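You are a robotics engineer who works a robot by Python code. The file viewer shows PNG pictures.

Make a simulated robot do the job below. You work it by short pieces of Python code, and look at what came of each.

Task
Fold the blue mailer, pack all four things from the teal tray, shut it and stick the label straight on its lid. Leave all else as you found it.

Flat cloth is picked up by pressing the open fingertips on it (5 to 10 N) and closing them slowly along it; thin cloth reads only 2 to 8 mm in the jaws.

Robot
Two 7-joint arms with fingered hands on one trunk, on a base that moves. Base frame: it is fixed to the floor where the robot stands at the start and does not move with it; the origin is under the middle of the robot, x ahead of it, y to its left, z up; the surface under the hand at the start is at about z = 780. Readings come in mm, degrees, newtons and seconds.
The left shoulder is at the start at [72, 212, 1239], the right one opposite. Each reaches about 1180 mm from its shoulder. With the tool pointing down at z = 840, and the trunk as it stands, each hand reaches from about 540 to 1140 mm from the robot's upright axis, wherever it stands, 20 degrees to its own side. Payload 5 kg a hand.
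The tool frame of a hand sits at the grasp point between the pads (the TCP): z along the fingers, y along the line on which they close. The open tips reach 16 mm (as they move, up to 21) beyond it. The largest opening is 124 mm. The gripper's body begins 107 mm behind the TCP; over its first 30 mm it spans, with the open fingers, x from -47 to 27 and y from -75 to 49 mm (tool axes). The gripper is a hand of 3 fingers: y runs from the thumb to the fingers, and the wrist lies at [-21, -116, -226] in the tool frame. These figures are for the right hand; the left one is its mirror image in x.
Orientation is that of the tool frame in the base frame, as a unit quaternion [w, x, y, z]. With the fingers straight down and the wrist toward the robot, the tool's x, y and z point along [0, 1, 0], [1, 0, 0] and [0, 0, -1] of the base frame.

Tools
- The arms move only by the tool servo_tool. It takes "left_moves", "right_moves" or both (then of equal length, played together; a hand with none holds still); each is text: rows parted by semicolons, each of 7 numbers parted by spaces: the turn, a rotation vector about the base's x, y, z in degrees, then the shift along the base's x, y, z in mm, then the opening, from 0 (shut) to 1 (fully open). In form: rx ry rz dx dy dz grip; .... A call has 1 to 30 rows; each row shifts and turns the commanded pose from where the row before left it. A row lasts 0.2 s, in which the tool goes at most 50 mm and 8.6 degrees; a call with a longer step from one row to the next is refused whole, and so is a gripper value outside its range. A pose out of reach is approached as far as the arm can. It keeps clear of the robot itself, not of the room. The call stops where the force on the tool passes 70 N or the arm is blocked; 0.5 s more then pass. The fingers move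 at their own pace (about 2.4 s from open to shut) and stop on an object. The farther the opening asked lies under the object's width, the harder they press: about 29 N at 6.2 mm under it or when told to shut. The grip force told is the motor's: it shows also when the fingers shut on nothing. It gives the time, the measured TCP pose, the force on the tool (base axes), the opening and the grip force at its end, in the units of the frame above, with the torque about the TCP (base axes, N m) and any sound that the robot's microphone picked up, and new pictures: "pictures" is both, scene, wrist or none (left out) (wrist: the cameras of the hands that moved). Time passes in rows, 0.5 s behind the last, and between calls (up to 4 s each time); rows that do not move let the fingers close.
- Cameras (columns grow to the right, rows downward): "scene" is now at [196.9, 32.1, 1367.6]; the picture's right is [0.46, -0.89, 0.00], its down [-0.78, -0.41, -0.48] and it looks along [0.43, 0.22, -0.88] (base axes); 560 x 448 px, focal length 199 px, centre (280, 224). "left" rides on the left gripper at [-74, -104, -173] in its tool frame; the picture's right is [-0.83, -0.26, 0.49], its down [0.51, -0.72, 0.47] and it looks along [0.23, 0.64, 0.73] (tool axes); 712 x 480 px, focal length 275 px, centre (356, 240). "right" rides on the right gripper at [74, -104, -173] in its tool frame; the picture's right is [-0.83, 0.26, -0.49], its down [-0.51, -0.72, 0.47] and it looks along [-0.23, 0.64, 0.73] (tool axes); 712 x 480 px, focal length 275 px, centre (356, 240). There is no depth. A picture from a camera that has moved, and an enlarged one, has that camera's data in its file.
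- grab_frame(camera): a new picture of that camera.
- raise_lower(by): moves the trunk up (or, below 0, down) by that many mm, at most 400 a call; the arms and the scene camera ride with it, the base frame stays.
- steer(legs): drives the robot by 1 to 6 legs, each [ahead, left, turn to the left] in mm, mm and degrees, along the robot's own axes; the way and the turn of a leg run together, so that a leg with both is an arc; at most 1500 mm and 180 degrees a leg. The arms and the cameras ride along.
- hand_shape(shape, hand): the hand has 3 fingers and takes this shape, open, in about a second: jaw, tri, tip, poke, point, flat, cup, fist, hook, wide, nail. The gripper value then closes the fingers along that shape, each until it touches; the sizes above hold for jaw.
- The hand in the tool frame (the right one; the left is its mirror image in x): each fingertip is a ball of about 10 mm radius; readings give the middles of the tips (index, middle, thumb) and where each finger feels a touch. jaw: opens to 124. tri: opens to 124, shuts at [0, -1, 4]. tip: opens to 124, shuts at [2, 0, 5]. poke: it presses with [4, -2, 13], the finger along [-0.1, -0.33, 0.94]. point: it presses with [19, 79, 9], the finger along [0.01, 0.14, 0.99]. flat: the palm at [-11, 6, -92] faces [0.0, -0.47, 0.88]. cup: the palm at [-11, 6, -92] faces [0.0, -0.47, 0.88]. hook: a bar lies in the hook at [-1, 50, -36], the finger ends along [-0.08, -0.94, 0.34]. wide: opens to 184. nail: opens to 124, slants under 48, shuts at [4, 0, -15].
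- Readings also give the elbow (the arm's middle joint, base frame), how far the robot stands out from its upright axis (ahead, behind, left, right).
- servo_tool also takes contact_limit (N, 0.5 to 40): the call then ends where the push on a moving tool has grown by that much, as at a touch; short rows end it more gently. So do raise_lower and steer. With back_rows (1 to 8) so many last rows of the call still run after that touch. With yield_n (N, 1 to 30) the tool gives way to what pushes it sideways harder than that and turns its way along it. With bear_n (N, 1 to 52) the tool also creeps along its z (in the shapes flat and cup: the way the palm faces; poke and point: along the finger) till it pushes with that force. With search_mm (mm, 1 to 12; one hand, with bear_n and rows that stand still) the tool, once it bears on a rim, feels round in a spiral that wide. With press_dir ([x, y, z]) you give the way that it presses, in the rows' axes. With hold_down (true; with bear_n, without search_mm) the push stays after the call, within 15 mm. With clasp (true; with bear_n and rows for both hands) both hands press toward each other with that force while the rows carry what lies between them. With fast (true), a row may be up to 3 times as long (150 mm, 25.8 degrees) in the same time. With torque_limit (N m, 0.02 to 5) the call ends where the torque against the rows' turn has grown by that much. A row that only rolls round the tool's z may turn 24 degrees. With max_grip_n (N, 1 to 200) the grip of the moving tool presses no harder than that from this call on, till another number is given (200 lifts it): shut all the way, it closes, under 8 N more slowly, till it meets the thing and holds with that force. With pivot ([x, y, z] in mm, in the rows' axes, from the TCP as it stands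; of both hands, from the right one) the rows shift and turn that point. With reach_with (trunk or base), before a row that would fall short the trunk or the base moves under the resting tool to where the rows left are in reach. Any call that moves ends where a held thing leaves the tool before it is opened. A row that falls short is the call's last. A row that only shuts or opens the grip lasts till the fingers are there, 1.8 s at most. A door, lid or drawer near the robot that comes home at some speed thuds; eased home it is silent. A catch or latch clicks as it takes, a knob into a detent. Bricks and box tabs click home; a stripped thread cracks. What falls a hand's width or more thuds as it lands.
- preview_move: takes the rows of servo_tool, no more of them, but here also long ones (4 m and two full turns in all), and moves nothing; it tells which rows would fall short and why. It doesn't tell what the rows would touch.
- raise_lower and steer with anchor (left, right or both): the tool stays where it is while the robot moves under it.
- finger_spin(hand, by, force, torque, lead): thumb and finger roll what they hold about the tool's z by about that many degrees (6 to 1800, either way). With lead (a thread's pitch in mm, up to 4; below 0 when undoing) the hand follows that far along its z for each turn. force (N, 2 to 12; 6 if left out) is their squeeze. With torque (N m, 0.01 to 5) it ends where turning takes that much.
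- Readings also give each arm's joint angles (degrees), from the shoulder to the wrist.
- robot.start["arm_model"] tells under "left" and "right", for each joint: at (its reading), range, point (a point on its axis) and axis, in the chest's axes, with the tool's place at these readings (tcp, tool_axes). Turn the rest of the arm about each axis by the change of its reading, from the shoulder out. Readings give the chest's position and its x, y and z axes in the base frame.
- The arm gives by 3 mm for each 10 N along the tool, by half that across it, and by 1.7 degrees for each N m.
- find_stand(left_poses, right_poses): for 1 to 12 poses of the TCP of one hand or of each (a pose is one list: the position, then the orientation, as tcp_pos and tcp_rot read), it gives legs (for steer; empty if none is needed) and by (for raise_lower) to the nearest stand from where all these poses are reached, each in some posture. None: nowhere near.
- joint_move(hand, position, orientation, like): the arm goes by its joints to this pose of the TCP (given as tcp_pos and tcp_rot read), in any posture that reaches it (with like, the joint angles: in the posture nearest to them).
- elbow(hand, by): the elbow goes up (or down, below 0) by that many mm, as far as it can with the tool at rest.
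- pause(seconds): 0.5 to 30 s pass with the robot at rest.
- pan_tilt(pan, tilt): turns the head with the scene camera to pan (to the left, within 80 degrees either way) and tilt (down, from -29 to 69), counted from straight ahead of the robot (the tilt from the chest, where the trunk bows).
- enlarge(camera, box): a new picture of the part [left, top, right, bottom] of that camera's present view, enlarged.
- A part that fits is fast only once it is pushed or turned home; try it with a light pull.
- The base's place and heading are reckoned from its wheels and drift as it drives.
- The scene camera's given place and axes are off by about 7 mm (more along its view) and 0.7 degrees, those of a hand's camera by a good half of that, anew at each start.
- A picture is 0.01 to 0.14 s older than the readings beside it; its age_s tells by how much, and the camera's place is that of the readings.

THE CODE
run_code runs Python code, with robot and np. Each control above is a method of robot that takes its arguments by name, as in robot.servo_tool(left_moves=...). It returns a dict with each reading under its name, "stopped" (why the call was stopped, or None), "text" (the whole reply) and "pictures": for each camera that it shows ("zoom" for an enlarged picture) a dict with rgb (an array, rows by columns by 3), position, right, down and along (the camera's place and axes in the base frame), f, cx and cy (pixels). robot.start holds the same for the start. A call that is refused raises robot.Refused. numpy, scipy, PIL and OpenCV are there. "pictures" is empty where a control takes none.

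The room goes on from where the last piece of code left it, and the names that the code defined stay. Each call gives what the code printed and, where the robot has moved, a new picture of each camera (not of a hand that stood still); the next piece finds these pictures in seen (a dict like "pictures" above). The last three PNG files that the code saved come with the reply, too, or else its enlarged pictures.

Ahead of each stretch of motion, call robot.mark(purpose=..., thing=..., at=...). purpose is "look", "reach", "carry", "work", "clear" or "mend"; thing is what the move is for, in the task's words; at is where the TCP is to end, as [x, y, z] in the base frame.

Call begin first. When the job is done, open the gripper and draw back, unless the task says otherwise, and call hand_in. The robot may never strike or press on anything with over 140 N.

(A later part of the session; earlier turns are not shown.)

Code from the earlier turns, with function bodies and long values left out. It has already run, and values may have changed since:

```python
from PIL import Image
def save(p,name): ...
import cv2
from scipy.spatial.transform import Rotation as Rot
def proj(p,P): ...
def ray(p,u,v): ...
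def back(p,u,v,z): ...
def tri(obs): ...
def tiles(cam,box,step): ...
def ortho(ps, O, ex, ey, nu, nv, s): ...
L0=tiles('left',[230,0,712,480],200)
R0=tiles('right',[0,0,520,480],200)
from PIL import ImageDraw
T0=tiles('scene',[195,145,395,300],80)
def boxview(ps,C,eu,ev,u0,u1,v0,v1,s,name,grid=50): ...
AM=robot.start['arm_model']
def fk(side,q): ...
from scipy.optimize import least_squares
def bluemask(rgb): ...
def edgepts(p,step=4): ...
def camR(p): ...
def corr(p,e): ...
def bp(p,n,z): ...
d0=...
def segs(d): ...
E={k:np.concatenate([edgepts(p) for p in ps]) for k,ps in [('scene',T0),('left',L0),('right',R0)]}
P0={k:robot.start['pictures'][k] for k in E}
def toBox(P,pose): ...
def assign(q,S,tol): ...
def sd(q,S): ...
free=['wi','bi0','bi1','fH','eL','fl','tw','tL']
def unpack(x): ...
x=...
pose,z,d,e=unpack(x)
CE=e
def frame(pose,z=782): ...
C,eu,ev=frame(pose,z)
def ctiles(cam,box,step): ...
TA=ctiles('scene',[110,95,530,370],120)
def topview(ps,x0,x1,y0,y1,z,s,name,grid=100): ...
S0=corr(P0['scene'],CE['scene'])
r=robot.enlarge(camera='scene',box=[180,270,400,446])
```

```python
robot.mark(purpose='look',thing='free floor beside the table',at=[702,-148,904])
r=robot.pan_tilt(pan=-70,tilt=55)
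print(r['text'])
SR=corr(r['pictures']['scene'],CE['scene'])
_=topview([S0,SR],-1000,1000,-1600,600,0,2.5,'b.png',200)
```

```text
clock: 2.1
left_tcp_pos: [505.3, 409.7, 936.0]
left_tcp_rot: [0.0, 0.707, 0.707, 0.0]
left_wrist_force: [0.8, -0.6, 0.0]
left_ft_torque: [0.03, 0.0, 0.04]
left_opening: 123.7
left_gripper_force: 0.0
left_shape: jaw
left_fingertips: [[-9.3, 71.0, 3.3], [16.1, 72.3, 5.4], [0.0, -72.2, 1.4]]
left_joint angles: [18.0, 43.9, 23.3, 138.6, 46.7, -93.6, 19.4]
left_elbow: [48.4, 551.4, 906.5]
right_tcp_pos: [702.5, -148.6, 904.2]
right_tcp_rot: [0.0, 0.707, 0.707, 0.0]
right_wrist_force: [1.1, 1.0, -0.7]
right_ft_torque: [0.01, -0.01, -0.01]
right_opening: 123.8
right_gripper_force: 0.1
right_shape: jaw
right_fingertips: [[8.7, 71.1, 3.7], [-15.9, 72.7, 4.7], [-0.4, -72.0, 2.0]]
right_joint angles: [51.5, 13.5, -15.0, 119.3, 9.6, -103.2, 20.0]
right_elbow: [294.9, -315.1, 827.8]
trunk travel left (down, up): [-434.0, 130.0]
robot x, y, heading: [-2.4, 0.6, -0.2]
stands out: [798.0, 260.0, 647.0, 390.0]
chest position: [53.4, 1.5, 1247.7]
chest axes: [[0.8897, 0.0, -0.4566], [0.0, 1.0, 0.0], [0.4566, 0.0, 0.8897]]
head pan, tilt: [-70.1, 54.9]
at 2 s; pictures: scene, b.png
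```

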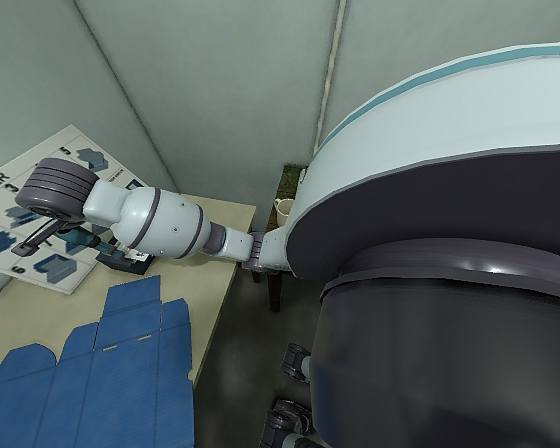

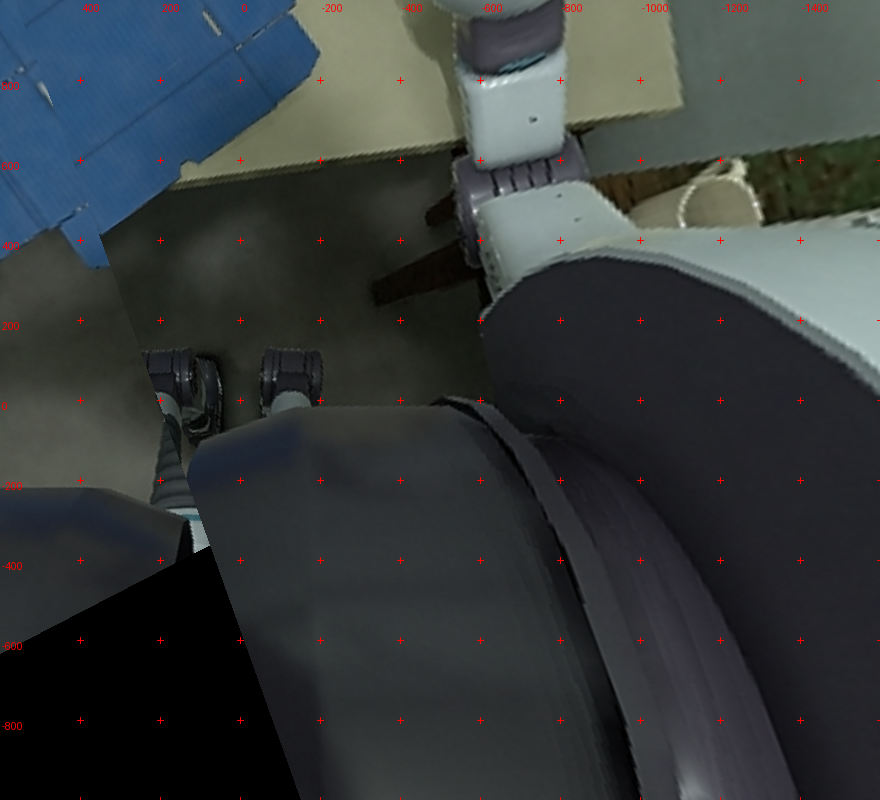

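```python
r=robot.enlarge(camera='scene',box=[0,110,170,246]); save(r['pictures']['zoom'],'a.png')
r=robot.enlarge(camera='scene',box=[0,190,170,326]); save(r['pictures']['zoom'],'b.png')
r=robot.enlarge(camera='scene',box=[190,150,390,320]); save(r['pictures']['zoom'],'c.png')
TR=ctiles('scene',[0,270,200,448],90)
```

```text
at 2 s; pictures: a.png, b.png, c.png
```

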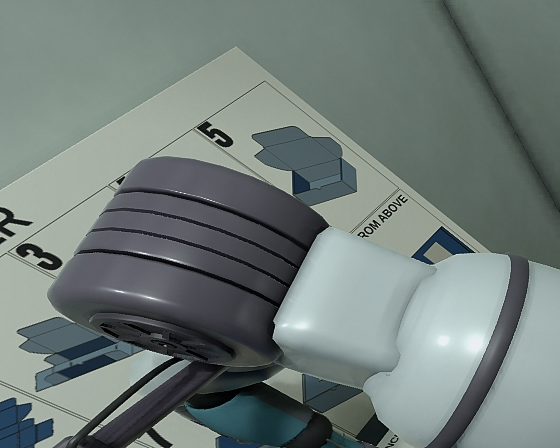

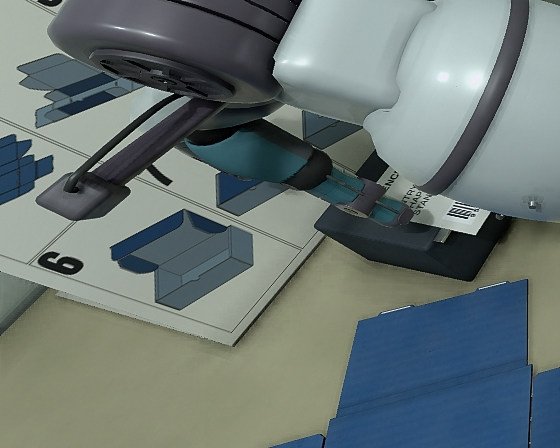

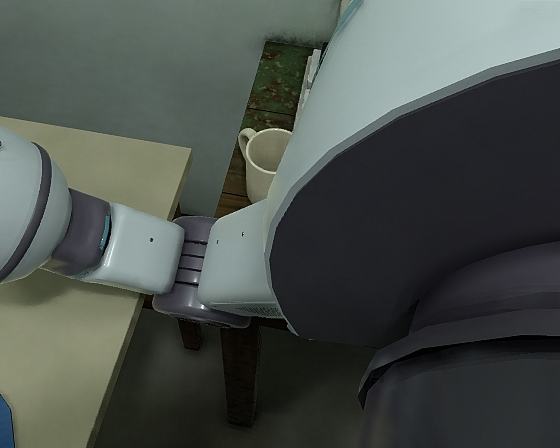

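```python
def toolR(psi,pitch=0,roll=0,head=0):
    # psi: yaw of tool y from +v (left +); pitch: tool z swung toward tool y; roll: about tool y
    R0_=np.array([[0,1,0],[1,0,0],[0,0,-1.]]).T
    return Rot.from_euler('z',head+psi,degrees=True).as_matrix()@R0_@Rot.from_euler('x',-pitch,degrees=True).as_matrix()@Rot.from_euler('y',roll,degrees=True).as_matrix()
print(toolR(0,30).round(2))
def ik(side,p,R,q0,chest,wq=0.02,it=60,qref=None):
    cp,cR=chest; pt=cR.T@(np.asarray(p,float)-cp); Rt=cR.T@R
    q=np.array(q0,float); rng=np.array(AM[side]['range'])
    for _ in range(it):
        pp,RR,pts,axs=fk(side,q)
        e=np.r_[(pt-pp)/300,Rot.from_matrix(Rt@RR.T).as_rotvec()]
        if np.linalg.norm(e)<5e-4: break
        J=np.vstack([np.cross(axs,pp-pts).T/300,axs.T])
        mid=rng.mean(1); hw=(rng[:,1]-rng[:,0])/2
        w=1/(1+8*np.abs((q-mid)/hw)**8)
        Jw=J*w; dq=w*(J.T@np.linalg.solve(Jw@J.T+1e-3*np.eye(6),e))
        dq*=min(1,0.3/np.abs(dq).max())
        q=np.clip(q+np.degrees(dq),rng[:,0],rng[:,1])
    pp,RR,pts,axs=fk(side,q)
    err=np.linalg.norm(pt-pp)+np.degrees(np.linalg.norm(Rot.from_matrix(Rt@RR.T).as_rotvec()))
    return q,err,pts@cR.T+cp
cR=np.array(robot.start['chest axes']).T; cp=np.array(robot.start['chest position'])
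for up in (0,120):
  for D in (640,720,800):
    print('up',up,'D',D)
    for nm,u,v,w,psi,pit in [('front',70,-120,50,0,60),('front2',70,20,45,0,0),('hold',40,0,10,80,0),('hold45',40,0,10,45,0),('side',260,0,0,90,0),('side2',110,0,150,90,0),('ear',150,0,40,0,0),('lid',50,370,0,0,0),('lid2',100,330,0,90,0),('hi',50,50,300,30,30)]:
        q,err,pts=ik('right',[D+v,-u,782+w],toolR(psi,pit),AM['right']['at'],(cp+[0,0,up],cR))
        print('  ',nm,q.round(0),round(err,1),pts[3].round(0))
# side table height
pz=corr(robot.enlarge(camera='scene',box=[190,150,390,320])['pictures']['zoom'],CE['scene'])
print('leg foot',back(pz,228,426,0),back(pz,255,426,0))
for z in (650,700,750,800): print(z,back(pz,264,42,z).round(),back(pz,218,212,z).round(),back(pz,270,318,z).round(),back(pz,268,150,z+90).round())
```

```text
[[ 0.    0.87  0.5 ]
 [ 1.    0.    0.  ]
 [ 0.    0.5  -0.87]]
up 0 D 640
   front [-10. -17.  -8. 130. -70.   6.  52.] 0.1 [-175.  -66.  853.]
   front2 [ 43.   9. -23. 120.   0. -97.  24.] 0.0 [ 235. -273.  792.]
   hold [ 52.  20. -25. 106.  57. -91. -41.] 0.0 [ 289. -357.  837.]
   hold45 [ 44.  15. -21. 115.  32. -87. -12.] 0.0 [ 234. -323.  802.]
   side [ 49.  35. -14.  99.  76. -96. -65.] 0.0 [ 249. -480.  884.]
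   side2 [  62.   26.  -21.  109.   74. -104.  -42.] 0.0 [ 349. -408.  901.]
   ear [ 39.  14. -15. 124.   6. -96.  20.] 0.0 [ 197. -320.  789.]
   lid [ 79.  -2. -20.  49.   4. -64.  18.] 0.0 [ 468. -185.  970.]
   lid2 [102.   1. -25.   2.  62. -78. -98.] 25.0 [ 542. -200. 1146.]
   hi [ 55.  10. -11. 131.  28. -87.   2.] 0.0 [ 322. -287.  837.]
up 0 D 720
   front [  3.  -8. -11. 124. -60.  -6.  47.] 0.0 [ -91. -135.  793.]
   front2 [ 50.   7. -21. 109.   1. -93.  22.] 0.0 [ 289. -255.  814.]
   hold [ 59.  17. -25.  93.  58. -90. -46.] 0.1 [ 345. -334.  864.]
   hold45 [ 51.  13. -21. 103.  34. -85. -15.] 0.0 [ 293. -307.  824.]
   side [ 59.  31. -18.  85.  74. -96. -69.] 0.0 [ 317. -451.  904.]
   side2 [  69.   23.  -23.   95.   73. -102.  -48.] 0.0 [ 395. -385.  931.]
   ear [ 46.  12. -14. 113.   7. -93.  18.] 0.1 [ 257. -302.  806.]
   lid [ 95.  -3. -35.  19.  18. -47.  19.] 21.2 [ 523. -161. 1085.]
   lid2 [ 93.   4. -24.  23.  59. -79. -89.] 91.4 [ 522. -232. 1077.]
   hi [ 60.   9. -11. 119.  29. -81.  -2.] 0.0 [ 358. -278.  860.]
up 0 D 800
   front [ 14.  -6. -11. 117. -53. -10.  43.] 0.1 [  -5. -153.  768.]
   front2 [ 58.   5. -20.  96.   3. -88.  20.] 0.0 [ 343. -240.  844.]
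   hold [ 67.  13. -26.  77.  58. -88. -53.] 0.0 [ 400. -305.  902.]
   hold45 [ 59.  11. -21.  90.  35. -81. -20.] 0.0 [ 349. -287.  855.]
   side [ 69.  27. -21.  68.  71. -96. -76.] 0.0 [ 385. -414.  939.]
   side2 [  77.   19.  -24.   79.   70. -101.  -56.] 0.0 [ 441. -353.  969.]
   ear [ 54.  10. -14. 101.   7. -88.  15.] 0.0 [ 314. -282.  831.]
   lid [ 95.  -3. -36.  19.  17. -45.  21.] 93.3 [ 524. -163. 1087.]
   lid2 [ 96.   3. -23.  20.  55. -78. -90.] 162.5 [ 528. -221. 1093.]
   hi [ 66.   8. -11. 107.  30. -76.  -6.] 0.0 [ 395. -269.  890.]
up 120 D 640
   front [ -8. -23.   2. 114. -47.  23.  28.] 0.1 [-151.  -24.  976.]
   front2 [ 35.   8. -22. 112.  -4. -82.  23.] 0.0 [ 169. -263.  892.]
   hold [ 47.  20. -28.  97.  55. -80. -50.] 0.0 [ 253. -357.  939.]
   hold45 [ 38.  16. -23. 106.  30. -73. -17.] 0.0 [ 188. -326.  908.]
   side [ 45.  33. -17.  89.  72. -88. -75.] 0.0 [ 227. -461.  980.]
   side2 [ 54.  26. -22. 104.  68. -96. -51.] 0.0 [ 296. -406.  983.]
   ear [ 30.  13. -15. 116.   2. -80.  19.] 0.0 [ 133. -310.  893.]
   lid [ 80.  -4. -20.  31.   3. -47.  19.] 0.0 [ 471. -166. 1097.]
   lid2 [  95.    0.  -28.    2.   65.  -71. -103.] 57.9 [ 526. -195. 1208.]
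   hi [ 42.  13. -13. 128.  26. -71.  -2.] 0.0 [ 224. -310.  915.]
up 120 D 720
   front [  3. -23.   4. 109. -54.  19.  34.] 0.1 [-80. -25. 943.]
   front2 [ 43.   6. -20. 101.  -2. -79.  21.] 0.0 [ 236. -249.  909.]
   hold [ 55.  16. -28.  83.  57. -79. -55.] 0.0 [ 316. -328.  963.]
   hold45 [ 46.  13. -23.  94.  33. -71. -20.] 0.0 [ 255. -308.  926.]
   side [ 55.  29. -20.  75.  71. -88. -79.] 0.1 [ 302. -429.  999.]
   side2 [ 62.  22. -24.  90.  68. -95. -57.] 0.0 [ 353. -379. 1009.]
   ear [ 39.  11. -14. 105.   4. -78.  17.] 0.0 [ 203. -293.  905.]
   lid [ 88.  -3. -40.  19.  18. -39.  24.] 57.1 [ 500. -164. 1149.]
   lid2 [ 86.   6. -30.  25.  64. -68. -92.] 113.0 [ 498. -239. 1141.]
   hi [ 49.  12. -13. 117.  28. -67.  -5.] 0.0 [ 279. -299.  936.]
up 120 D 800
   front [ 13. -23.   6. 102. -59.  16.  38.] 0.0 [ -5. -29. 921.]
   front2 [ 52.   4. -20.  88.  -0. -75.  20.] 0.1 [ 301. -234.  938.]
   hold [ 64.  12. -28.  67.  58. -78. -62.] 0.1 [ 380. -294. 1001.]
   hold45 [ 55.  11. -24.  81.  35. -68. -25.] 0.1 [ 320. -286.  956.]
   side [ 67.  23. -22.  56.  69. -88. -87.] 0.0 [ 380. -388. 1037.]
   side2 [ 70.  18. -25.  74.  67. -94. -64.] 0.1 [ 410. -346. 1047.]
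   ear [ 48.   9. -14.  93.   5. -74.  15.] 0.1 [ 271. -277.  928.]
   lid [ 89.  -2. -42.  19.  16. -38.  26.] 127.8 [ 504. -166. 1155.]
   lid2 [ 90.   3. -28.  19.  58. -71. -93.] 194.3 [ 510. -216. 1166.]
   hi [ 56.  10. -13. 104.  30. -63.  -8.] 0.0 [ 333. -289.  964.]
leg foot [ 291.59282882 -321.1459323     0.        ] [ 229.40923728 -343.9178616     0.        ]
650 [ 440. -945.  650.] [ 367. -505.  650.] [ 226. -359.  650.] [ 312. -588.  740.]
700 [ 421. -885.  700.] [ 353. -474.  700.] [ 222. -339.  700.] [ 300. -547.  790.]
750 [ 401. -824.  750.] [ 339. -444.  750.] [ 217. -319.  750.] [ 288. -506.  840.]
800 [ 382. -764.  800.] [ 324. -414.  800.] [ 212. -299.  800.] [ 276. -465.  890.]
at 2 s; pictures: 093_zoom.png
```

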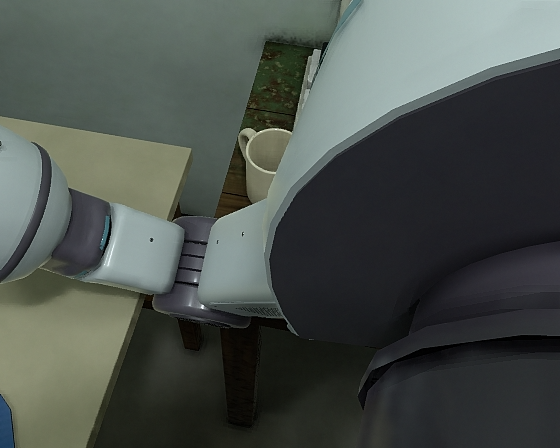

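```python
robot.mark(purpose='reach',thing='blue mailer',at=[250,480,1036])
r=robot.pan_tilt(pan=0,tilt=50)
r=robot.raise_lower(by=100); print(r['text'])
r=robot.steer(legs=[[-190,15,8.7]]); print(r['text'])
ST=r
```

```text
clock: 5.7
left_tcp_pos: [506.0, 409.5, 1035.1]
left_tcp_rot: [-0.002, 0.707, 0.707, 0.0]
left_wrist_force: [0.5, -0.4, 0.9]
left_ft_torque: [0.0, 0.04, 0.0]
left_opening: 123.6
left_gripper_force: 0.1
left_shape: jaw
left_fingertips: [[-9.3, 71.0, 3.3], [15.7, 72.1, 4.7], [0.0, -72.2, 1.4]]
left_joint angles: [7.4, 50.7, 15.2, 133.4, 46.4, -86.9, 24.3]
left_elbow: [29.8, 586.8, 1052.1]
right_tcp_pos: [701.6, -148.9, 1001.7]
right_tcp_rot: [-0.002, 0.707, 0.707, -0.002]
right_wrist_force: [-0.5, -0.2, 0.4]
right_ft_torque: [0.03, 0.03, -0.05]
right_opening: 123.8
right_gripper_force: 0.1
right_shape: jaw
right_fingertips: [[8.7, 71.1, 3.7], [-15.9, 72.7, 4.7], [-0.4, -72.0, 2.0]]
right_joint angles: [40.3, 11.6, -14.3, 112.3, 8.7, -99.5, 17.7]
right_elbow: [270.0, -300.6, 946.7]
trunk travel left (down, up): [-534.0, 30.0]
robot x, y, heading: [-2.5, 0.6, -0.2]
stands out: [798.0, 260.0, 683.0, 374.0]
chest position: [8.9, 0.0, 1354.8]
chest axes: [[0.9717, 0.0, -0.2364], [0.0, 1.0, 0.0], [0.2364, 0.0, 0.9717]]
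head pan, tilt: [-0.1, 49.9]
clock: 7.9
left_tcp_pos: [246.6, 480.5, 1035.8]
left_tcp_rot: [0.0, 0.653, 0.757, 0.001]
left_wrist_force: [-0.6, -0.3, -0.3]
left_ft_torque: [-0.01, 0.03, 0.0]
left_opening: 123.6
left_gripper_force: 0.0
left_shape: jaw
left_fingertips: [[-9.3, 71.0, 3.3], [15.7, 72.1, 4.7], [0.0, -72.2, 1.4]]
left_joint angles: [7.4, 50.7, 15.3, 133.5, 46.4, -86.9, 24.3]
left_elbow: [-249.4, 587.2, 1052.3]
right_tcp_pos: [524.3, -43.6, 1004.4]
right_tcp_rot: [-0.001, 0.653, 0.758, 0.0]
right_wrist_force: [-0.5, -1.1, -0.2]
right_ft_torque: [0.04, 0.03, 0.01]
right_opening: 123.8
right_gripper_force: 0.0
right_shape: jaw
right_fingertips: [[8.7, 71.1, 3.7], [-15.9, 72.7, 4.7], [-0.4, -72.0, 2.0]]
right_joint angles: [40.4, 11.6, -14.3, 112.3, 8.7, -99.5, 17.8]
right_elbow: [118.0, -253.7, 946.7]
trunk travel left (down, up): [-534.0, 30.0]
robot x, y, heading: [-190.7, 1.8, 8.5]
stands out: [799.0, 260.0, 683.0, 374.0]
chest position: [-183.4, 2.0, 1354.5]
chest axes: [[0.9611, 0.143, -0.2362], [-0.1471, 0.9891, 0.0001], [0.2337, 0.0347, 0.9717]]
head pan, tilt: [-0.1, 49.9]
at 8 s; pictures: scene, right, left
```

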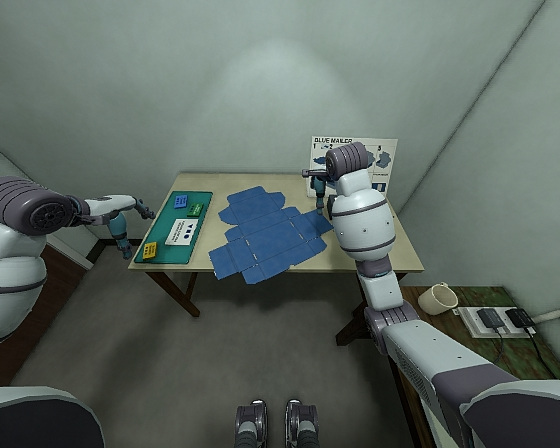

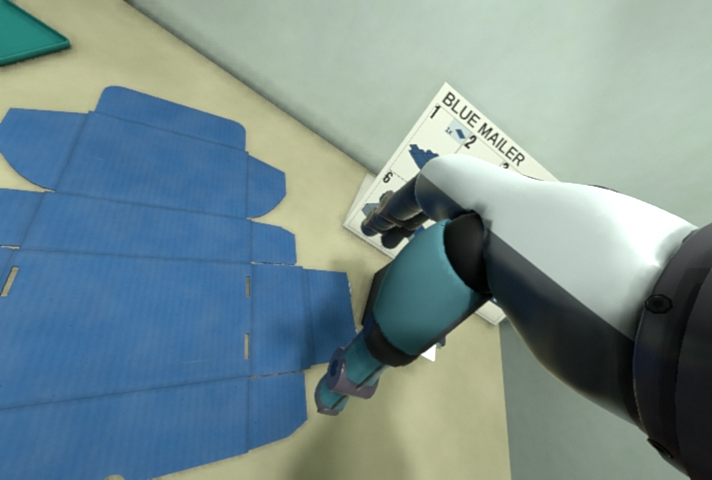

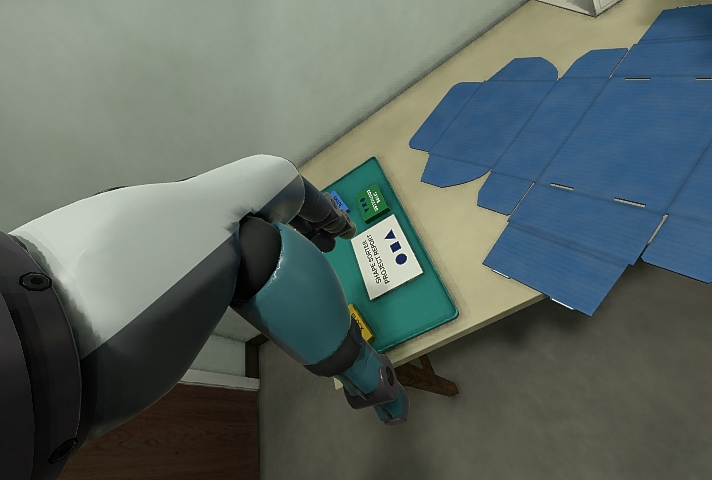

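```python
T1=tiles('scene',[205,180,335,290],70); L1=tiles('left',[400,0,712,320],170); R1=tiles('right',[0,80,370,480],190)
TRraw=TR
def base_of(ps): 
    return ps[0]
views=[('scene',P0['scene'],E['scene'],0),('left',P0['left'],E['left'],0),('right',P0['right'],E['right'],0)]
# head-right view was stored corrected: undo not needed, use raw pose of that time
def uncorr(q,e):
    p=dict(q); R2=camR(q); R=R2@Rot.from_rotvec(np.radians(e[3:6])).as_matrix().T
    p['position']=q['position']-R@e[:3]; p['right'],p['down'],p['along']=R.T; return p
views.append(('scene',uncorr(TR[0],CE['scene']),np.concatenate([edgepts(p) for p in TR]),0))
for k,ps in [('scene',T1),('left',L1),('right',R1)]:
    views.append((k,ps[0],np.concatenate([edgepts(p) for p in ps]),1))
x2=np.r_[x,pose]
for tol in [10,5,2.5,1.5]:
    pose,z,d,e=unpack(x2[:-3]); poses=[pose,x2[-3:]]
    A=[assign(toBox(bp(corr(p,e[k]),n,z),poses[g]),segs(d),tol) for k,p,n,g in views]
    def res(x):
        pose,z,d,e=unpack(x[:-3]); poses=[pose,x[-3:]]; S=segs(d); r=[]
        for (k,p,n,g),(m,j) in zip(views,A):
            r.append(sd(toBox(bp(corr(p,e[k]),n[m],z),poses[g]),S[j])/3.0)
        r.append([(z-782)/2]); r.append(e['scene']/np.array([4,4,6,.4,.4,.4]))
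        for k in ['left','right']: r.append(e[k]/np.array([2.2,2.2,3,.22,.22,.22]))
        return np.concatenate(r)
    s=least_squares(res,x2,loss='soft_l1',f_scale=1.5); x2=s.x
    print(tol,[int(a[0].sum()) for a in A],3*np.std(s.fun[:-19]))
pose,z,d,e=unpack(x2[:-3]); print(pose,x2[-3:],z,{k:round(float(d[k]),1) for k in free}); print({k:v.round(2) for k,v in e.items()})
CE=e; POSE=x2[-3:].copy(); DIM=d
TB=ctiles('scene',[125,165,435,290],80)
_=topview(TB,200,1000,-560,780,781,1.0,'a.png')
r=robot.enlarge(camera='left',box=[300,150,480,340]); save(r['pictures']['zoom'],'b.png'); ZL=r['pictures']['zoom']
r=robot.enlarge(camera='scene',box=[130,185,230,270]); save(r['pictures']['zoom'],'c.png'); ZS=r['pictures']['zoom']
```

```text
10 [621, 612, 284, 434, 464, 701, 552] 0.8668809080407259
5 [617, 607, 282, 422, 448, 701, 535] 0.3773368424332876
2.5 [618, 607, 281, 424, 444, 702, 529] 0.3162646985302035
1.5 [620, 607, 281, 424, 440, 702, 524] 0.2961684118319134
[468.81467326 110.11366306  36.17397796] [464.65491517 110.22243588  36.22143089] 786.3577230631212 {'wi': 279.7, 'bi0': 73.1, 'bi1': 70.2, 'fH': 153.3, 'eL': 188.6, 'fl': 177.2, 'tw': 104.0, 'tL': 372.9}
{'scene': array([-5.86,  2.07, -7.55,  0.23,  1.06, -0.34]), 'left': array([-1.6 ,  4.21,  0.37,  0.72, -0.03, -0.13]), 'right': array([-1.68,  0.16, -5.14, -0.37, -0.05,  0.22])}
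at 8 s; pictures: a.png, b.png, c.png
```

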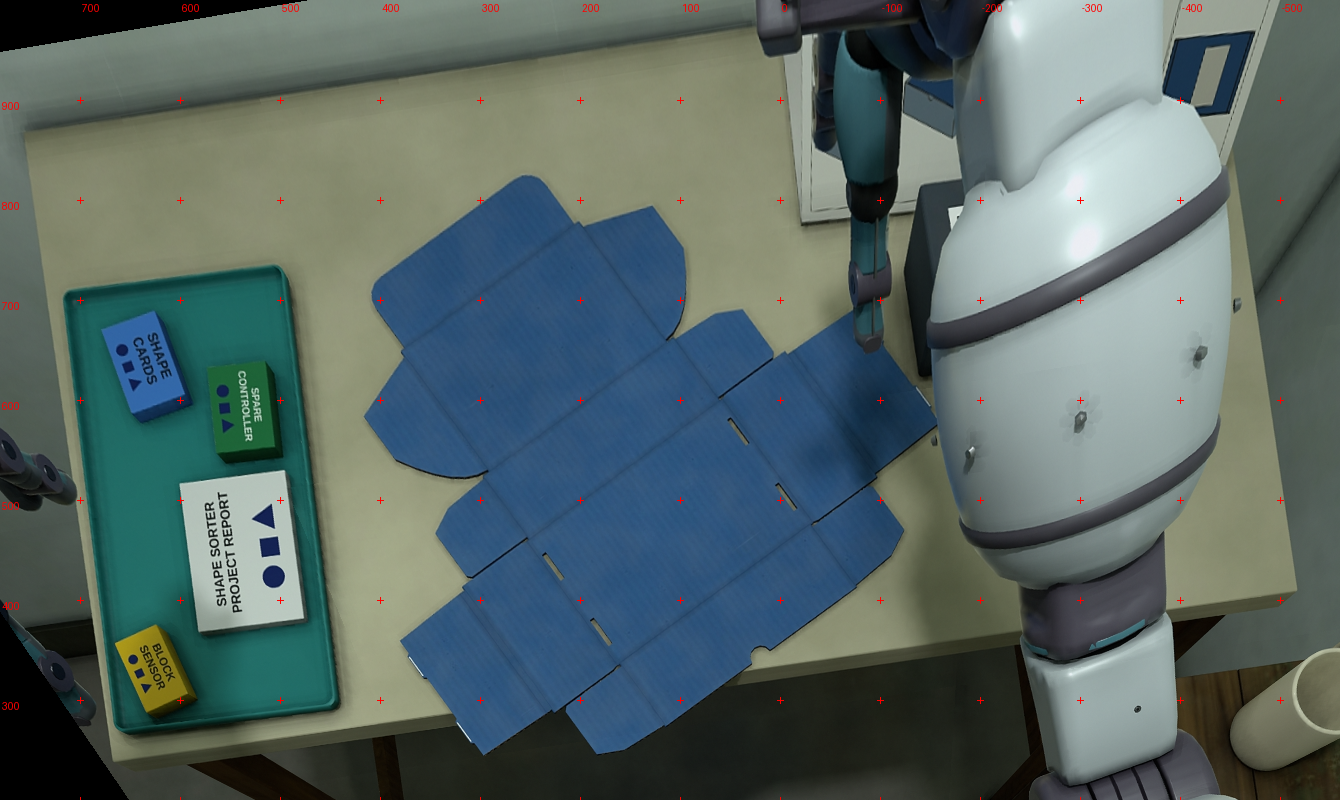

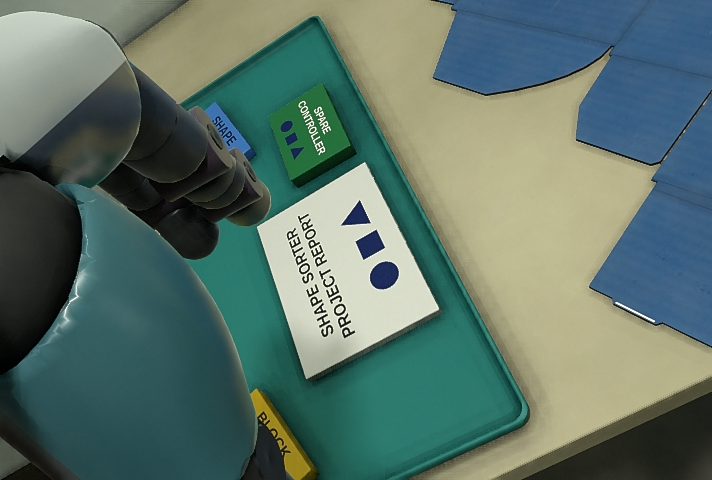

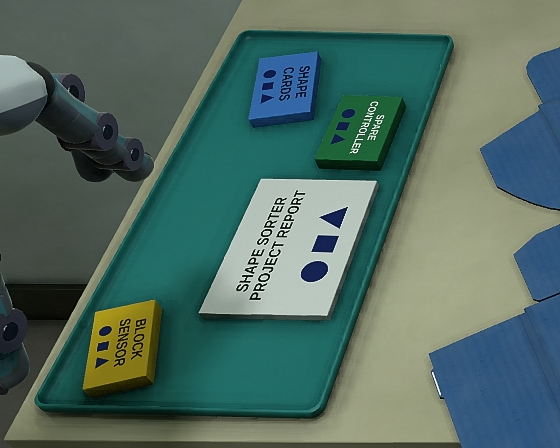

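```python
def qR(q): return Rot.from_quat([q[1],q[2],q[3],q[0]]).as_matrix()
def Rq(R): q=Rot.from_matrix(R).as_quat(); return [float(q[3]),float(q[0]),float(q[1]),float(q[2])]
G={'left':1.0,'right':1.0}
def cur(side): return np.array(ST[side+'_tcp_pos'],float),qR(ST[side+'_tcp_rot'])
def show(r=None):
    r=r or ST
    print('t',r['clock'],'stopped:',r['stopped'])
    for s in ('left','right'):
        p=np.array(r[s+'_tcp_pos'])
        print(' ',s,p,'box',W2B(p).round(1),'F',r[s+'_wrist_force'],'T',r[s+'_ft_torque'],'open',r[s+'_opening'],r[s+'_gripper_force'],'q',np.round(r[s+'_joint angles']).astype(int).tolist(),'elb',np.round(r[s+'_elbow']).astype(int).tolist())
    known=('clock','left_tcp','right_tcp','left_wrist_force:','right_wrist_force:','left_ft','right_ft','left_open','right_open','left_grip','right_grip','left_joint','right_joint','left_elbow','right_elbow','trunk','robot x','stands','chest','head','left_shape','right_shape')
    for l in r['text'].split('\n'):
        if not l.startswith(known): print('   |',l)
ZB=782.0
def B2W(u,v=None,w=None):
    if v is None: u,v,w=u
    C,eu,ev=frame(POSE,ZB); return C+u*eu+v*ev+np.array([0,0,w])
def W2B(p):
    C,eu,ev=frame(POSE,ZB); d=np.asarray(p,float)-C; return np.stack([d@eu,d@ev,d[...,2]],-1)
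def BR(psi,pitch=0,roll=0): return toolR(psi,pitch,roll,POSE[2])
def dense(start,wps,smooth=True):
    # start/wps: (pos,R,grip); returns a dense path with corners rounded
    pts=[start]+list(wps); P=[];Q=[];Gs=[]
    for a,b in zip(pts[:-1],pts[1:]):
        rv=Rot.from_matrix(b[1]@a[1].T).as_rotvec()
        n=max(2,int(max(np.linalg.norm(b[0]-a[0])/1.0,np.degrees(np.linalg.norm(rv))/0.17,abs(b[2]-a[2])*500)))
        for t in np.arange(n)/n:
            P.append(a[0]+t*(b[0]-a[0])); Q.append(Rot.from_rotvec(rv*t).as_matrix()@a[1]); Gs.append(a[2]+t*(b[2]-a[2]))
    P.append(pts[-1][0]);Q.append(pts[-1][1]);Gs.append(pts[-1][2])
    return np.array(P),np.array(Q),np.array(Gs)
def sample(D,n,ease=True):
    P,Q,Gs=D; t=np.arange(1,n+1)/n
    if ease and n>=4:
        vv=np.ones(n); vv[0]=0.6; vv[-1]=0.45; 
        if n>=6: vv[-2]=0.8
        t=np.cumsum(vv)/vv.sum()
    i=np.round(t*(len(P)-1)).astype(int); return [(P[k],Q[k],Gs[k]) for k in i]
def torows(start,seq):
    rows=[];p,R=start[0],start[1]
    for q,S,g in seq:
        rows.append(np.r_[np.degrees(Rot.from_matrix(S@R.T).as_rotvec()),q-p,np.clip(g,0,1)]); p,R=q,S
    return np.array(rows)
def txt(rows): return '; '.join(' '.join('%.3f'%v for v in r) for r in rows)
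def plan(left=None,right=None,speed=42,n=None,ease=True):
    D={};S={}
    for s,w in (('left',left),('right',right)):
        if w is not None:
            S[s]=(*cur(s),G[s]); D[s]=dense(S[s],w)
    if n is None: n=max(1,int(np.ceil(max(len(v[0]) for v in D.values())/speed))+(1 if ease else 0))
    while True:
        rows={s:torows(S[s],sample(D[s],n,ease)) for s in D}
        if all(np.linalg.norm(r[:,:3],axis=1).max()<8.5 and np.linalg.norm(r[:,3:6],axis=1).max()<49.5 for r in rows.values()): return rows
        n+=1
def run(rows,quiet=False,**kw):
    global ST
    n=len(next(iter(rows.values())))
    k=int(np.ceil(n/30)); m=int(np.ceil(n/k))
    for i in range(0,n,m):
        ST=robot.servo_tool(**{s+'_moves':txt(r[i:i+m]) for s,r in rows.items()},**kw)
        for s,r in rows.items(): G[s]=float(np.clip(r[i:i+m][-1,6],0,1))
        if ST['stopped']: break
    if not quiet: show()
    return ST
def prev(rows):
    r=robot.preview_move(**{s+'_moves':txt(x[:30]) for s,x in rows.items()}); print(len(next(iter(rows.values()))),'rows:',r['text'])
def chest(): return np.array(ST['chest position']),np.array(ST['chest axes']).T
def mark(purpose,thing,at): robot.mark(purpose=purpose,thing=thing,at=[float(v) for v in at])
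def tipat(p,R,off): return np.asarray(p,float)-R@np.asarray(off,float)
THUMB=np.array([0,-72,2.])
POSE_OLD=POSE.copy(); POSE_NEW=np.array([434,97,8.3])
Lw=[(B2W(-55,0,110),BR(-90),0.66),(B2W(-55,0,28),BR(-90),0.66)]
Lw[0]=(B2W(-60,0,110),BR(-85),0.66)
POSE=POSE_NEW; Rr=BR(0,45); Rw=[(tipat(B2W(110,-205,90),BR(0,30),THUMB),BR(0,30),1),(tipat(B2W(90,-215,30),Rr,THUMB),Rr,1)]; POSE=POSE_OLD
rows=plan(Lw,Rw); prev(rows)
for s,w in (('left',Lw),('right',Rw)):
    q=ST[s+'_joint angles']
    for p,R,g in w:
        q,err,pts=ik(s,p,R,q,chest()); print(s,p.round(),q.round(),round(err,1),pts[3].round(),pts[5].round())
```

```text
13 rows: every row is in reach
left fingertips at the last pose, as now bent (base frame): [[467.0, 92.0, 806.0], [487.0, 106.0, 805.0], [389.0, 213.0, 808.0]]
right fingertips at the last pose, as now bent (base frame): [[334.0, 2.0, 911.0], [339.0, -23.0, 911.0], [233.0, -22.0, 812.0]]
left [429. 159. 892.] [ 42.  30. -35. 106.  53. -74. -16.] 0.0 [ -1. 469. 992.] [ 369.  260. 1118.]
left [432. 155. 810.] [ 40.  29. -38.  98.  54. -68. -26.] 0.1 [-13. 454. 976.] [ 381.  261. 1036.]
right [308. -33. 910.] [ -6.  14. -21. 138. -26. -54.  31.] 0.0 [-242. -323.  898.] [ 100.  -85. 1047.]
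right [283. -16. 864.] [-19.   3. -17. 129. -53. -21.  47.] 0.0 [-357. -251.  928.] [ 48. -72. 942.]
at 8 s; pictures: scene
```

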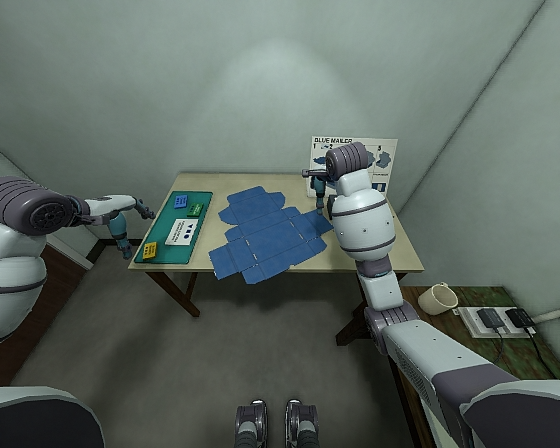

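```python
POSE=POSE_NEW; Rr=BR(10,45); Rw=[(tipat(B2W(110,-200,100),BR(5,30),THUMB),BR(5,30),1),(tipat(B2W(95,-205,35),Rr,THUMB),Rr,1)]; POSE=POSE_OLD
mark('reach','blue mailer',B2W(-55,0,15))
run(plan(Lw,Rw))
rows={'left':np.array([[0,0,0,0,0,-4,0.66]]*6)}
run(rows,contact_limit=4)
print(ST['text'])
```

```text
t 11.0 stopped: None
  left [430.4 156.1 811.9] box [-57.3  -0.5  29.9] F [-0.2, 0.9, 0.4] T [-0.01, -0.02, 0.01] open 82.5 0.0 q [39, 28, -36, 98, 53, -69, -27] elb [-18, 447, 972]
  right [290.6  -9.5 870.4] box [  -6.3 -211.2   88.4] F [0.2, 1.2, -1.0] T [-0.03, -0.05, 0.02] open 123.9 0.1 q [-16, 12, -17, 129, -33, -20, 35] elb [-316, -323, 922]
   | left_fingertips: [[-7.5, 51.1, 5.1], [15.0, 49.6, 5.4], [0.2, -51.8, 4.5]]
   | right_fingertips: [[8.7, 71.1, 3.7], [-15.9, 72.7, 4.7], [-0.4, -72.0, 2.0]]
   | left joints allow a turn about the tool's z of: [170.0, -130.0]
   | right joints allow a turn about the tool's z of: [10.0, -280.0]
t 12.5 stopped: stopped in row 5 (left hand): the force on the tool changed by as much as was asked; the commanded pose now lies on the row's line, as far along as the tool got
  left [431.2 155.3 799.2] box [-56.1  -0.4  17.2] F [-0.3, -0.6, 0.4] T [-0.02, -0.03, 0.02] open 82.7 0.0 q [38, 27, -36, 97, 53, -68, -28] elb [-20, 447, 967]
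  right [290.8  -9.3 870.4] box [  -6.3 -210.9   88.4] F [0.3, -0.7, 0.3] T [-0.04, -0.01, -0.02] open 123.9 0.0 q [-16, 12, -17, 129, -34, -19, 35] elb [-318, -319, 922]
   | left_fingertips: [[-7.5, 51.1, 5.1], [14.9, 50.6, 5.1], [0.2, -51.8, 4.5]]
   | left_touch: [-, [9.7, 49.9, 16.1], -]
   | right_fingertips: [[8.7, 71.1, 3.7], [-15.9, 72.7, 4.7], [-0.4, -72.0, 2.0]]
   | left joints allow a turn about the tool's z of: [170.0, -120.0]
   | stopped in row 5 (left hand): the force on the tool changed by as much as was asked; the commanded pose now lies on the row's line, as far along as the tool got
clock: 12.5
left_tcp_pos: [431.2, 155.3, 799.2]
left_tcp_rot: [0.0, 0.95, 0.312, 0.002]
left_wrist_force: [-0.3, -0.6, 0.4]
left_ft_torque: [-0.02, -0.03, 0.02]
left_opening: 82.7
left_gripper_force: 0.0
left_shape: jaw
left_fingertips: [[-7.5, 51.1, 5.1], [14.9, 50.6, 5.1], [0.2, -51.8, 4.5]]
left_touch: [-, [9.7, 49.9, 16.1], -]
left_joint angles: [38.3, 27.4, -36.1, 97.1, 53.2, -67.7, -28.0]
left_elbow: [-20.3, 446.6, 966.7]
right_tcp_pos: [290.8, -9.3, 870.4]
right_tcp_rot: [0.225, 0.541, 0.749, 0.31]
right_wrist_force: [0.3, -0.7, 0.3]
right_ft_torque: [-0.04, -0.01, -0.02]
right_opening: 123.9
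right_gripper_force: 0.0
right_shape: jaw
right_fingertips: [[8.7, 71.1, 3.7], [-15.9, 72.7, 4.7], [-0.4, -72.0, 2.0]]
right_joint angles: [-15.7, 11.8, -17.0, 129.0, -33.7, -19.1, 35.2]
right_elbow: [-317.9, -318.9, 921.9]
left joints allow a turn about the tool's z of: [170.0, -120.0]
trunk travel left (down, up): [-534.0, 30.0]
robot x, y, heading: [-190.7, 1.9, 8.5]
stands out: [706.0, 260.0, 508.0, 375.0]
chest position: [-184.4, 1.8, 1354.8]
chest axes: [[0.9615, 0.1431, -0.2347], [-0.1472, 0.9891, -0.0001], [0.2321, 0.0346, 0.9721]]
head pan, tilt: [-0.1, 49.9]
stopped in row 5 (left hand): the force on the tool changed by as much as was asked; the commanded pose now lies on the row's line, as far along as the tool got
at 13 s; pictures: scene, right, left
```

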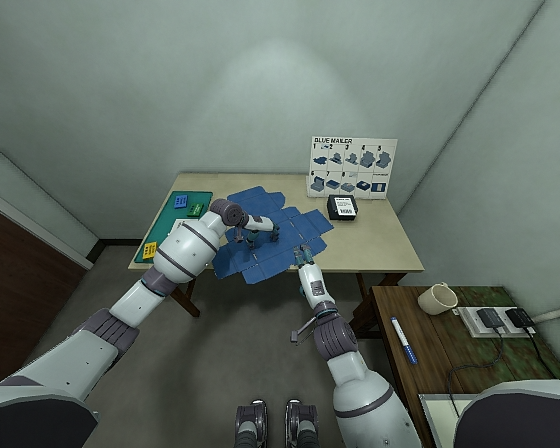

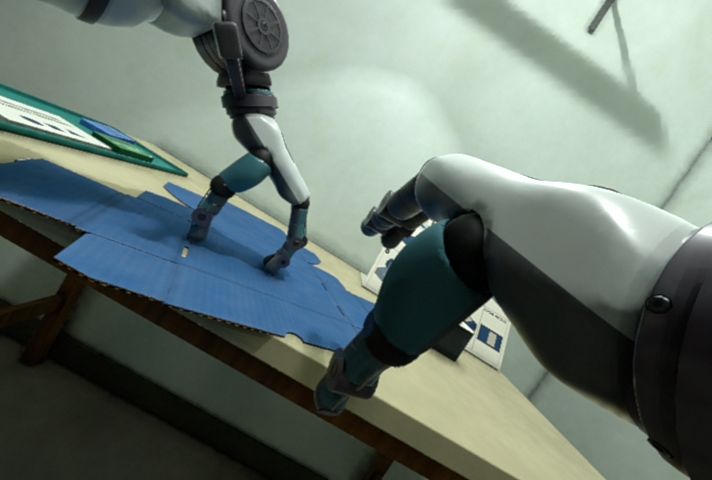

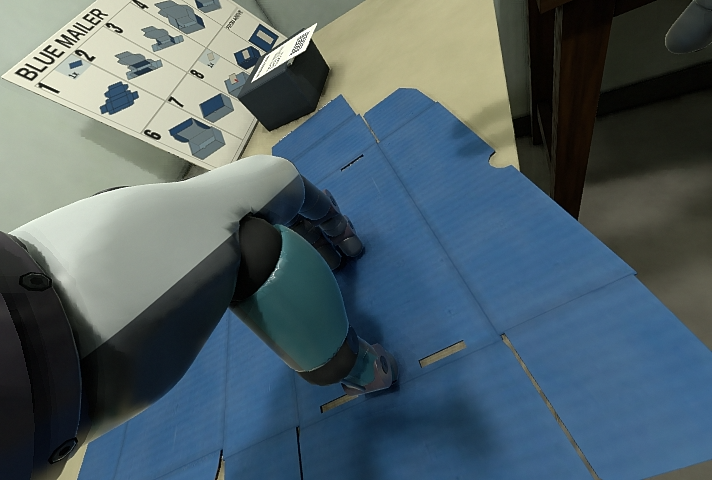

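```python
r=robot.enlarge(camera='scene',box=[302,130,402,205]); save(r['pictures']['zoom'],'a.png')
r=robot.enlarge(camera='left',box=[170,0,340,130]); save(r['pictures']['zoom'],'b.png')
RS=ctiles('right',[150,0,340,290],200)
p,R=cur('left')
img=ortho(RS,p+R@np.array([0,-200,-300]),R[:,1],R[:,2],700,680,0.5)
im=Image.fromarray(img); d_=ImageDraw.Draw(im)
for y in range(-200,151,50):
    for z in range(-300,41,50):
        i,j=(y+200)*2,(z+300)*2; d_.line([i-3,j,i+3,j],fill='red'); d_.line([i,j-3,i,j+3],fill='red')
for t in ST['left_fingertips']:
    i,j=(t[1]+200)*2,(t[2]+300)*2; d_.ellipse([i-20,j-20,i+20,j+20],outline='yellow')
im.save('c.png')
```

```text
at 13 s; pictures: a.png, b.png, c.png
```

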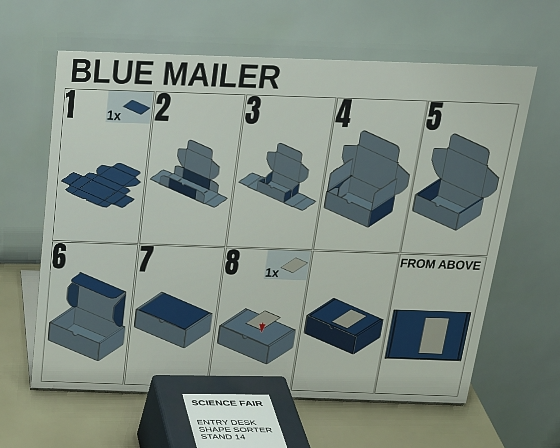

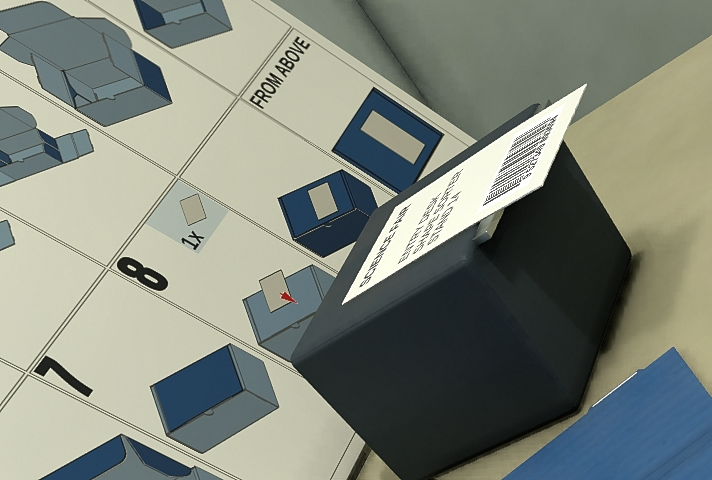

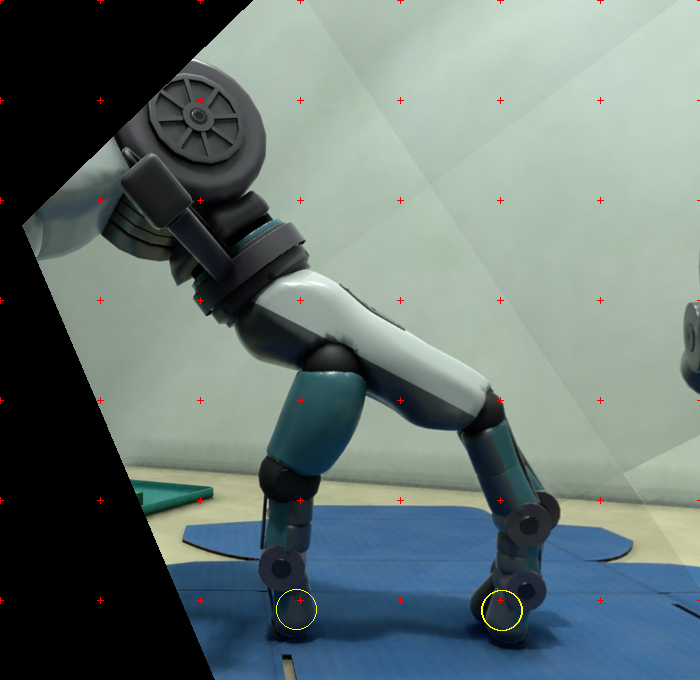

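```python
ZB=783.0
p,R=cur('left'); C=B2W(0,0,0)
piv=np.r_[C[:2]-p[:2],0]
dl=POSE_NEW-POSE
wts=np.array([0,0,0,.5,1,1,1,1,1,.6,.3,0]); wts=wts/wts.sum()
rows={'left':np.array([[0,0,dl[2]*w,dl[0]*w,dl[1]*w,0,0.66] for w in wts])}
POSE=POSE_NEW.copy()
mark('work','blue mailer',B2W(-56,0,14))
run(rows,bear_n=9,hold_down=True,pivot=[float(v) for v in piv])
def fitpose(ps,pose0,sel=None,tols=(12,6,3,1.5)):
    S=segs(DIM)
    if sel is not None: S=S[[sel(s) for s in S]]
    P=np.concatenate([bp(p,edgepts(p),ZB) for p in ps]); x=np.array(pose0,float)
    for tol in tols:
        m,j=assign(toBox(P,x),S,tol)
        s=least_squares(lambda x: sd(toBox(P[m],x),S[j]),x,loss='soft_l1'); x=s.x
    print('pose',x.round(2),m.sum(),np.std(s.fun).round(2)); return x
TB=ctiles('scene',[195,180,345,290],70)
POSE=fitpose(TB,POSE)
C,eu,ev=frame(POSE,ZB); _=boxview(TB,C,eu,ev,-380,380,-200,420,0.7,'a.png')
```

```text
t 15.4 stopped: None
  left [426.9 153.  799. ] box [-56.4   1.1  16. ] F [2.0, -0.2, 9.3] T [0.04, -0.06, 0.06] open 82.7 0.2 q [45, 27, -40, 89, 71, -76, -57] elb [24, 450, 994]
  right [290.4  -9.5 870.6] box [  84.7 -157.5   87.6] F [0.0, -1.4, 1.2] T [0.0, -0.01, 0.0] open 123.9 0.0 q [-16, 12, -17, 129, -34, -19, 35] elb [-318, -319, 922]
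   | left_still pressing with: 9
   | left_fingertips: [[-7.8, 50.0, 4.5], [15.5, 50.2, 4.9], [0.6, -51.9, 4.4]]
   | left_touch: [-, [10.9, 49.3, 16.0], [-4.0, -58.6, 15.4]]
   | right_fingertips: [[8.7, 71.1, 3.7], [-15.9, 72.7, 4.7], [-0.4, -72.0, 2.0]]
   | left joints allow a turn about the tool's z of: [140.0, -150.0]
pose [430.76  89.57   9.52] 33 0.78
at 15 s; pictures: scene, left, a.png
```

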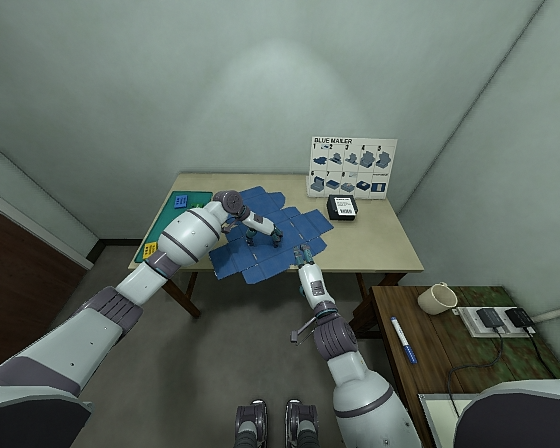

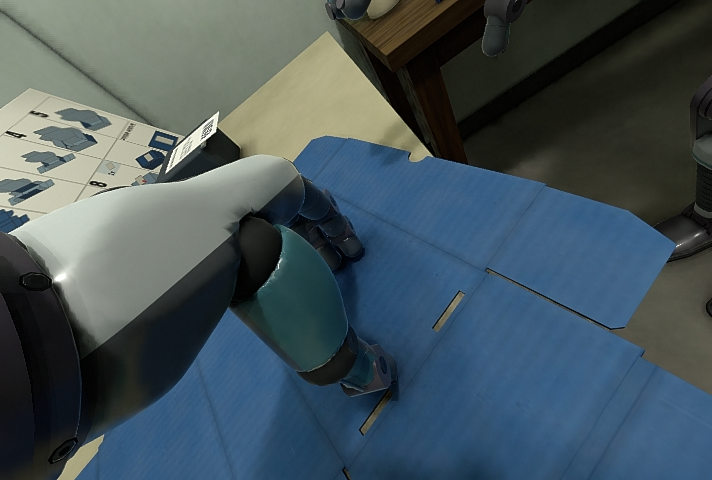

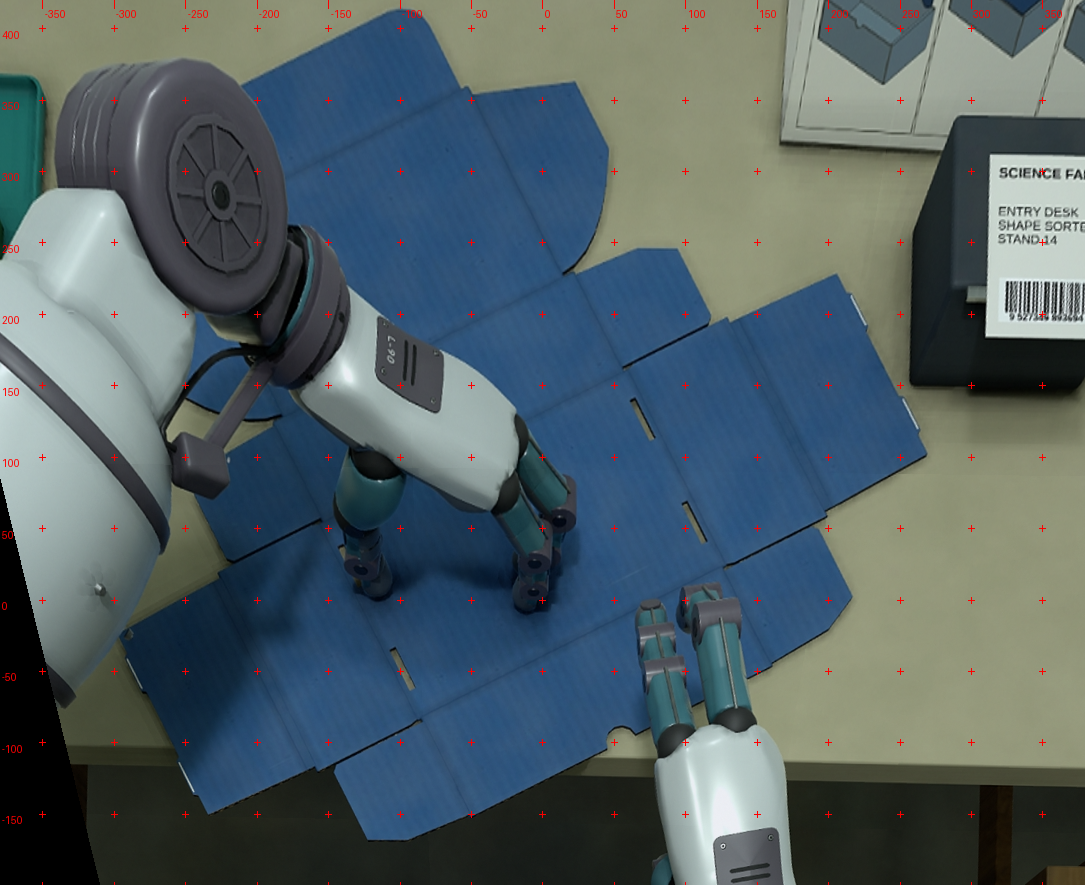

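```python
POSE=fitpose(TB,POSE_OLD)
LS=ctiles('left',[300,130,712,480],220)
_=fitpose(LS,POSE)
r=robot.enlarge(camera='right',box=[170,180,330,290]); save(r['pictures']['zoom'],'a.png')
r=robot.enlarge(camera='left',box=[290,190,420,280]); save(r['pictures']['zoom'],'b.png')
r=robot.enlarge(camera='left',box=[300,325,430,415]); save(r['pictures']['zoom'],'c.png')
```

```text
pose [467.38 109.64  36.22] 306 0.58
pose [464.64 113.    36.21] 542 0.14
at 15 s; pictures: a.png, b.png, c.png
```

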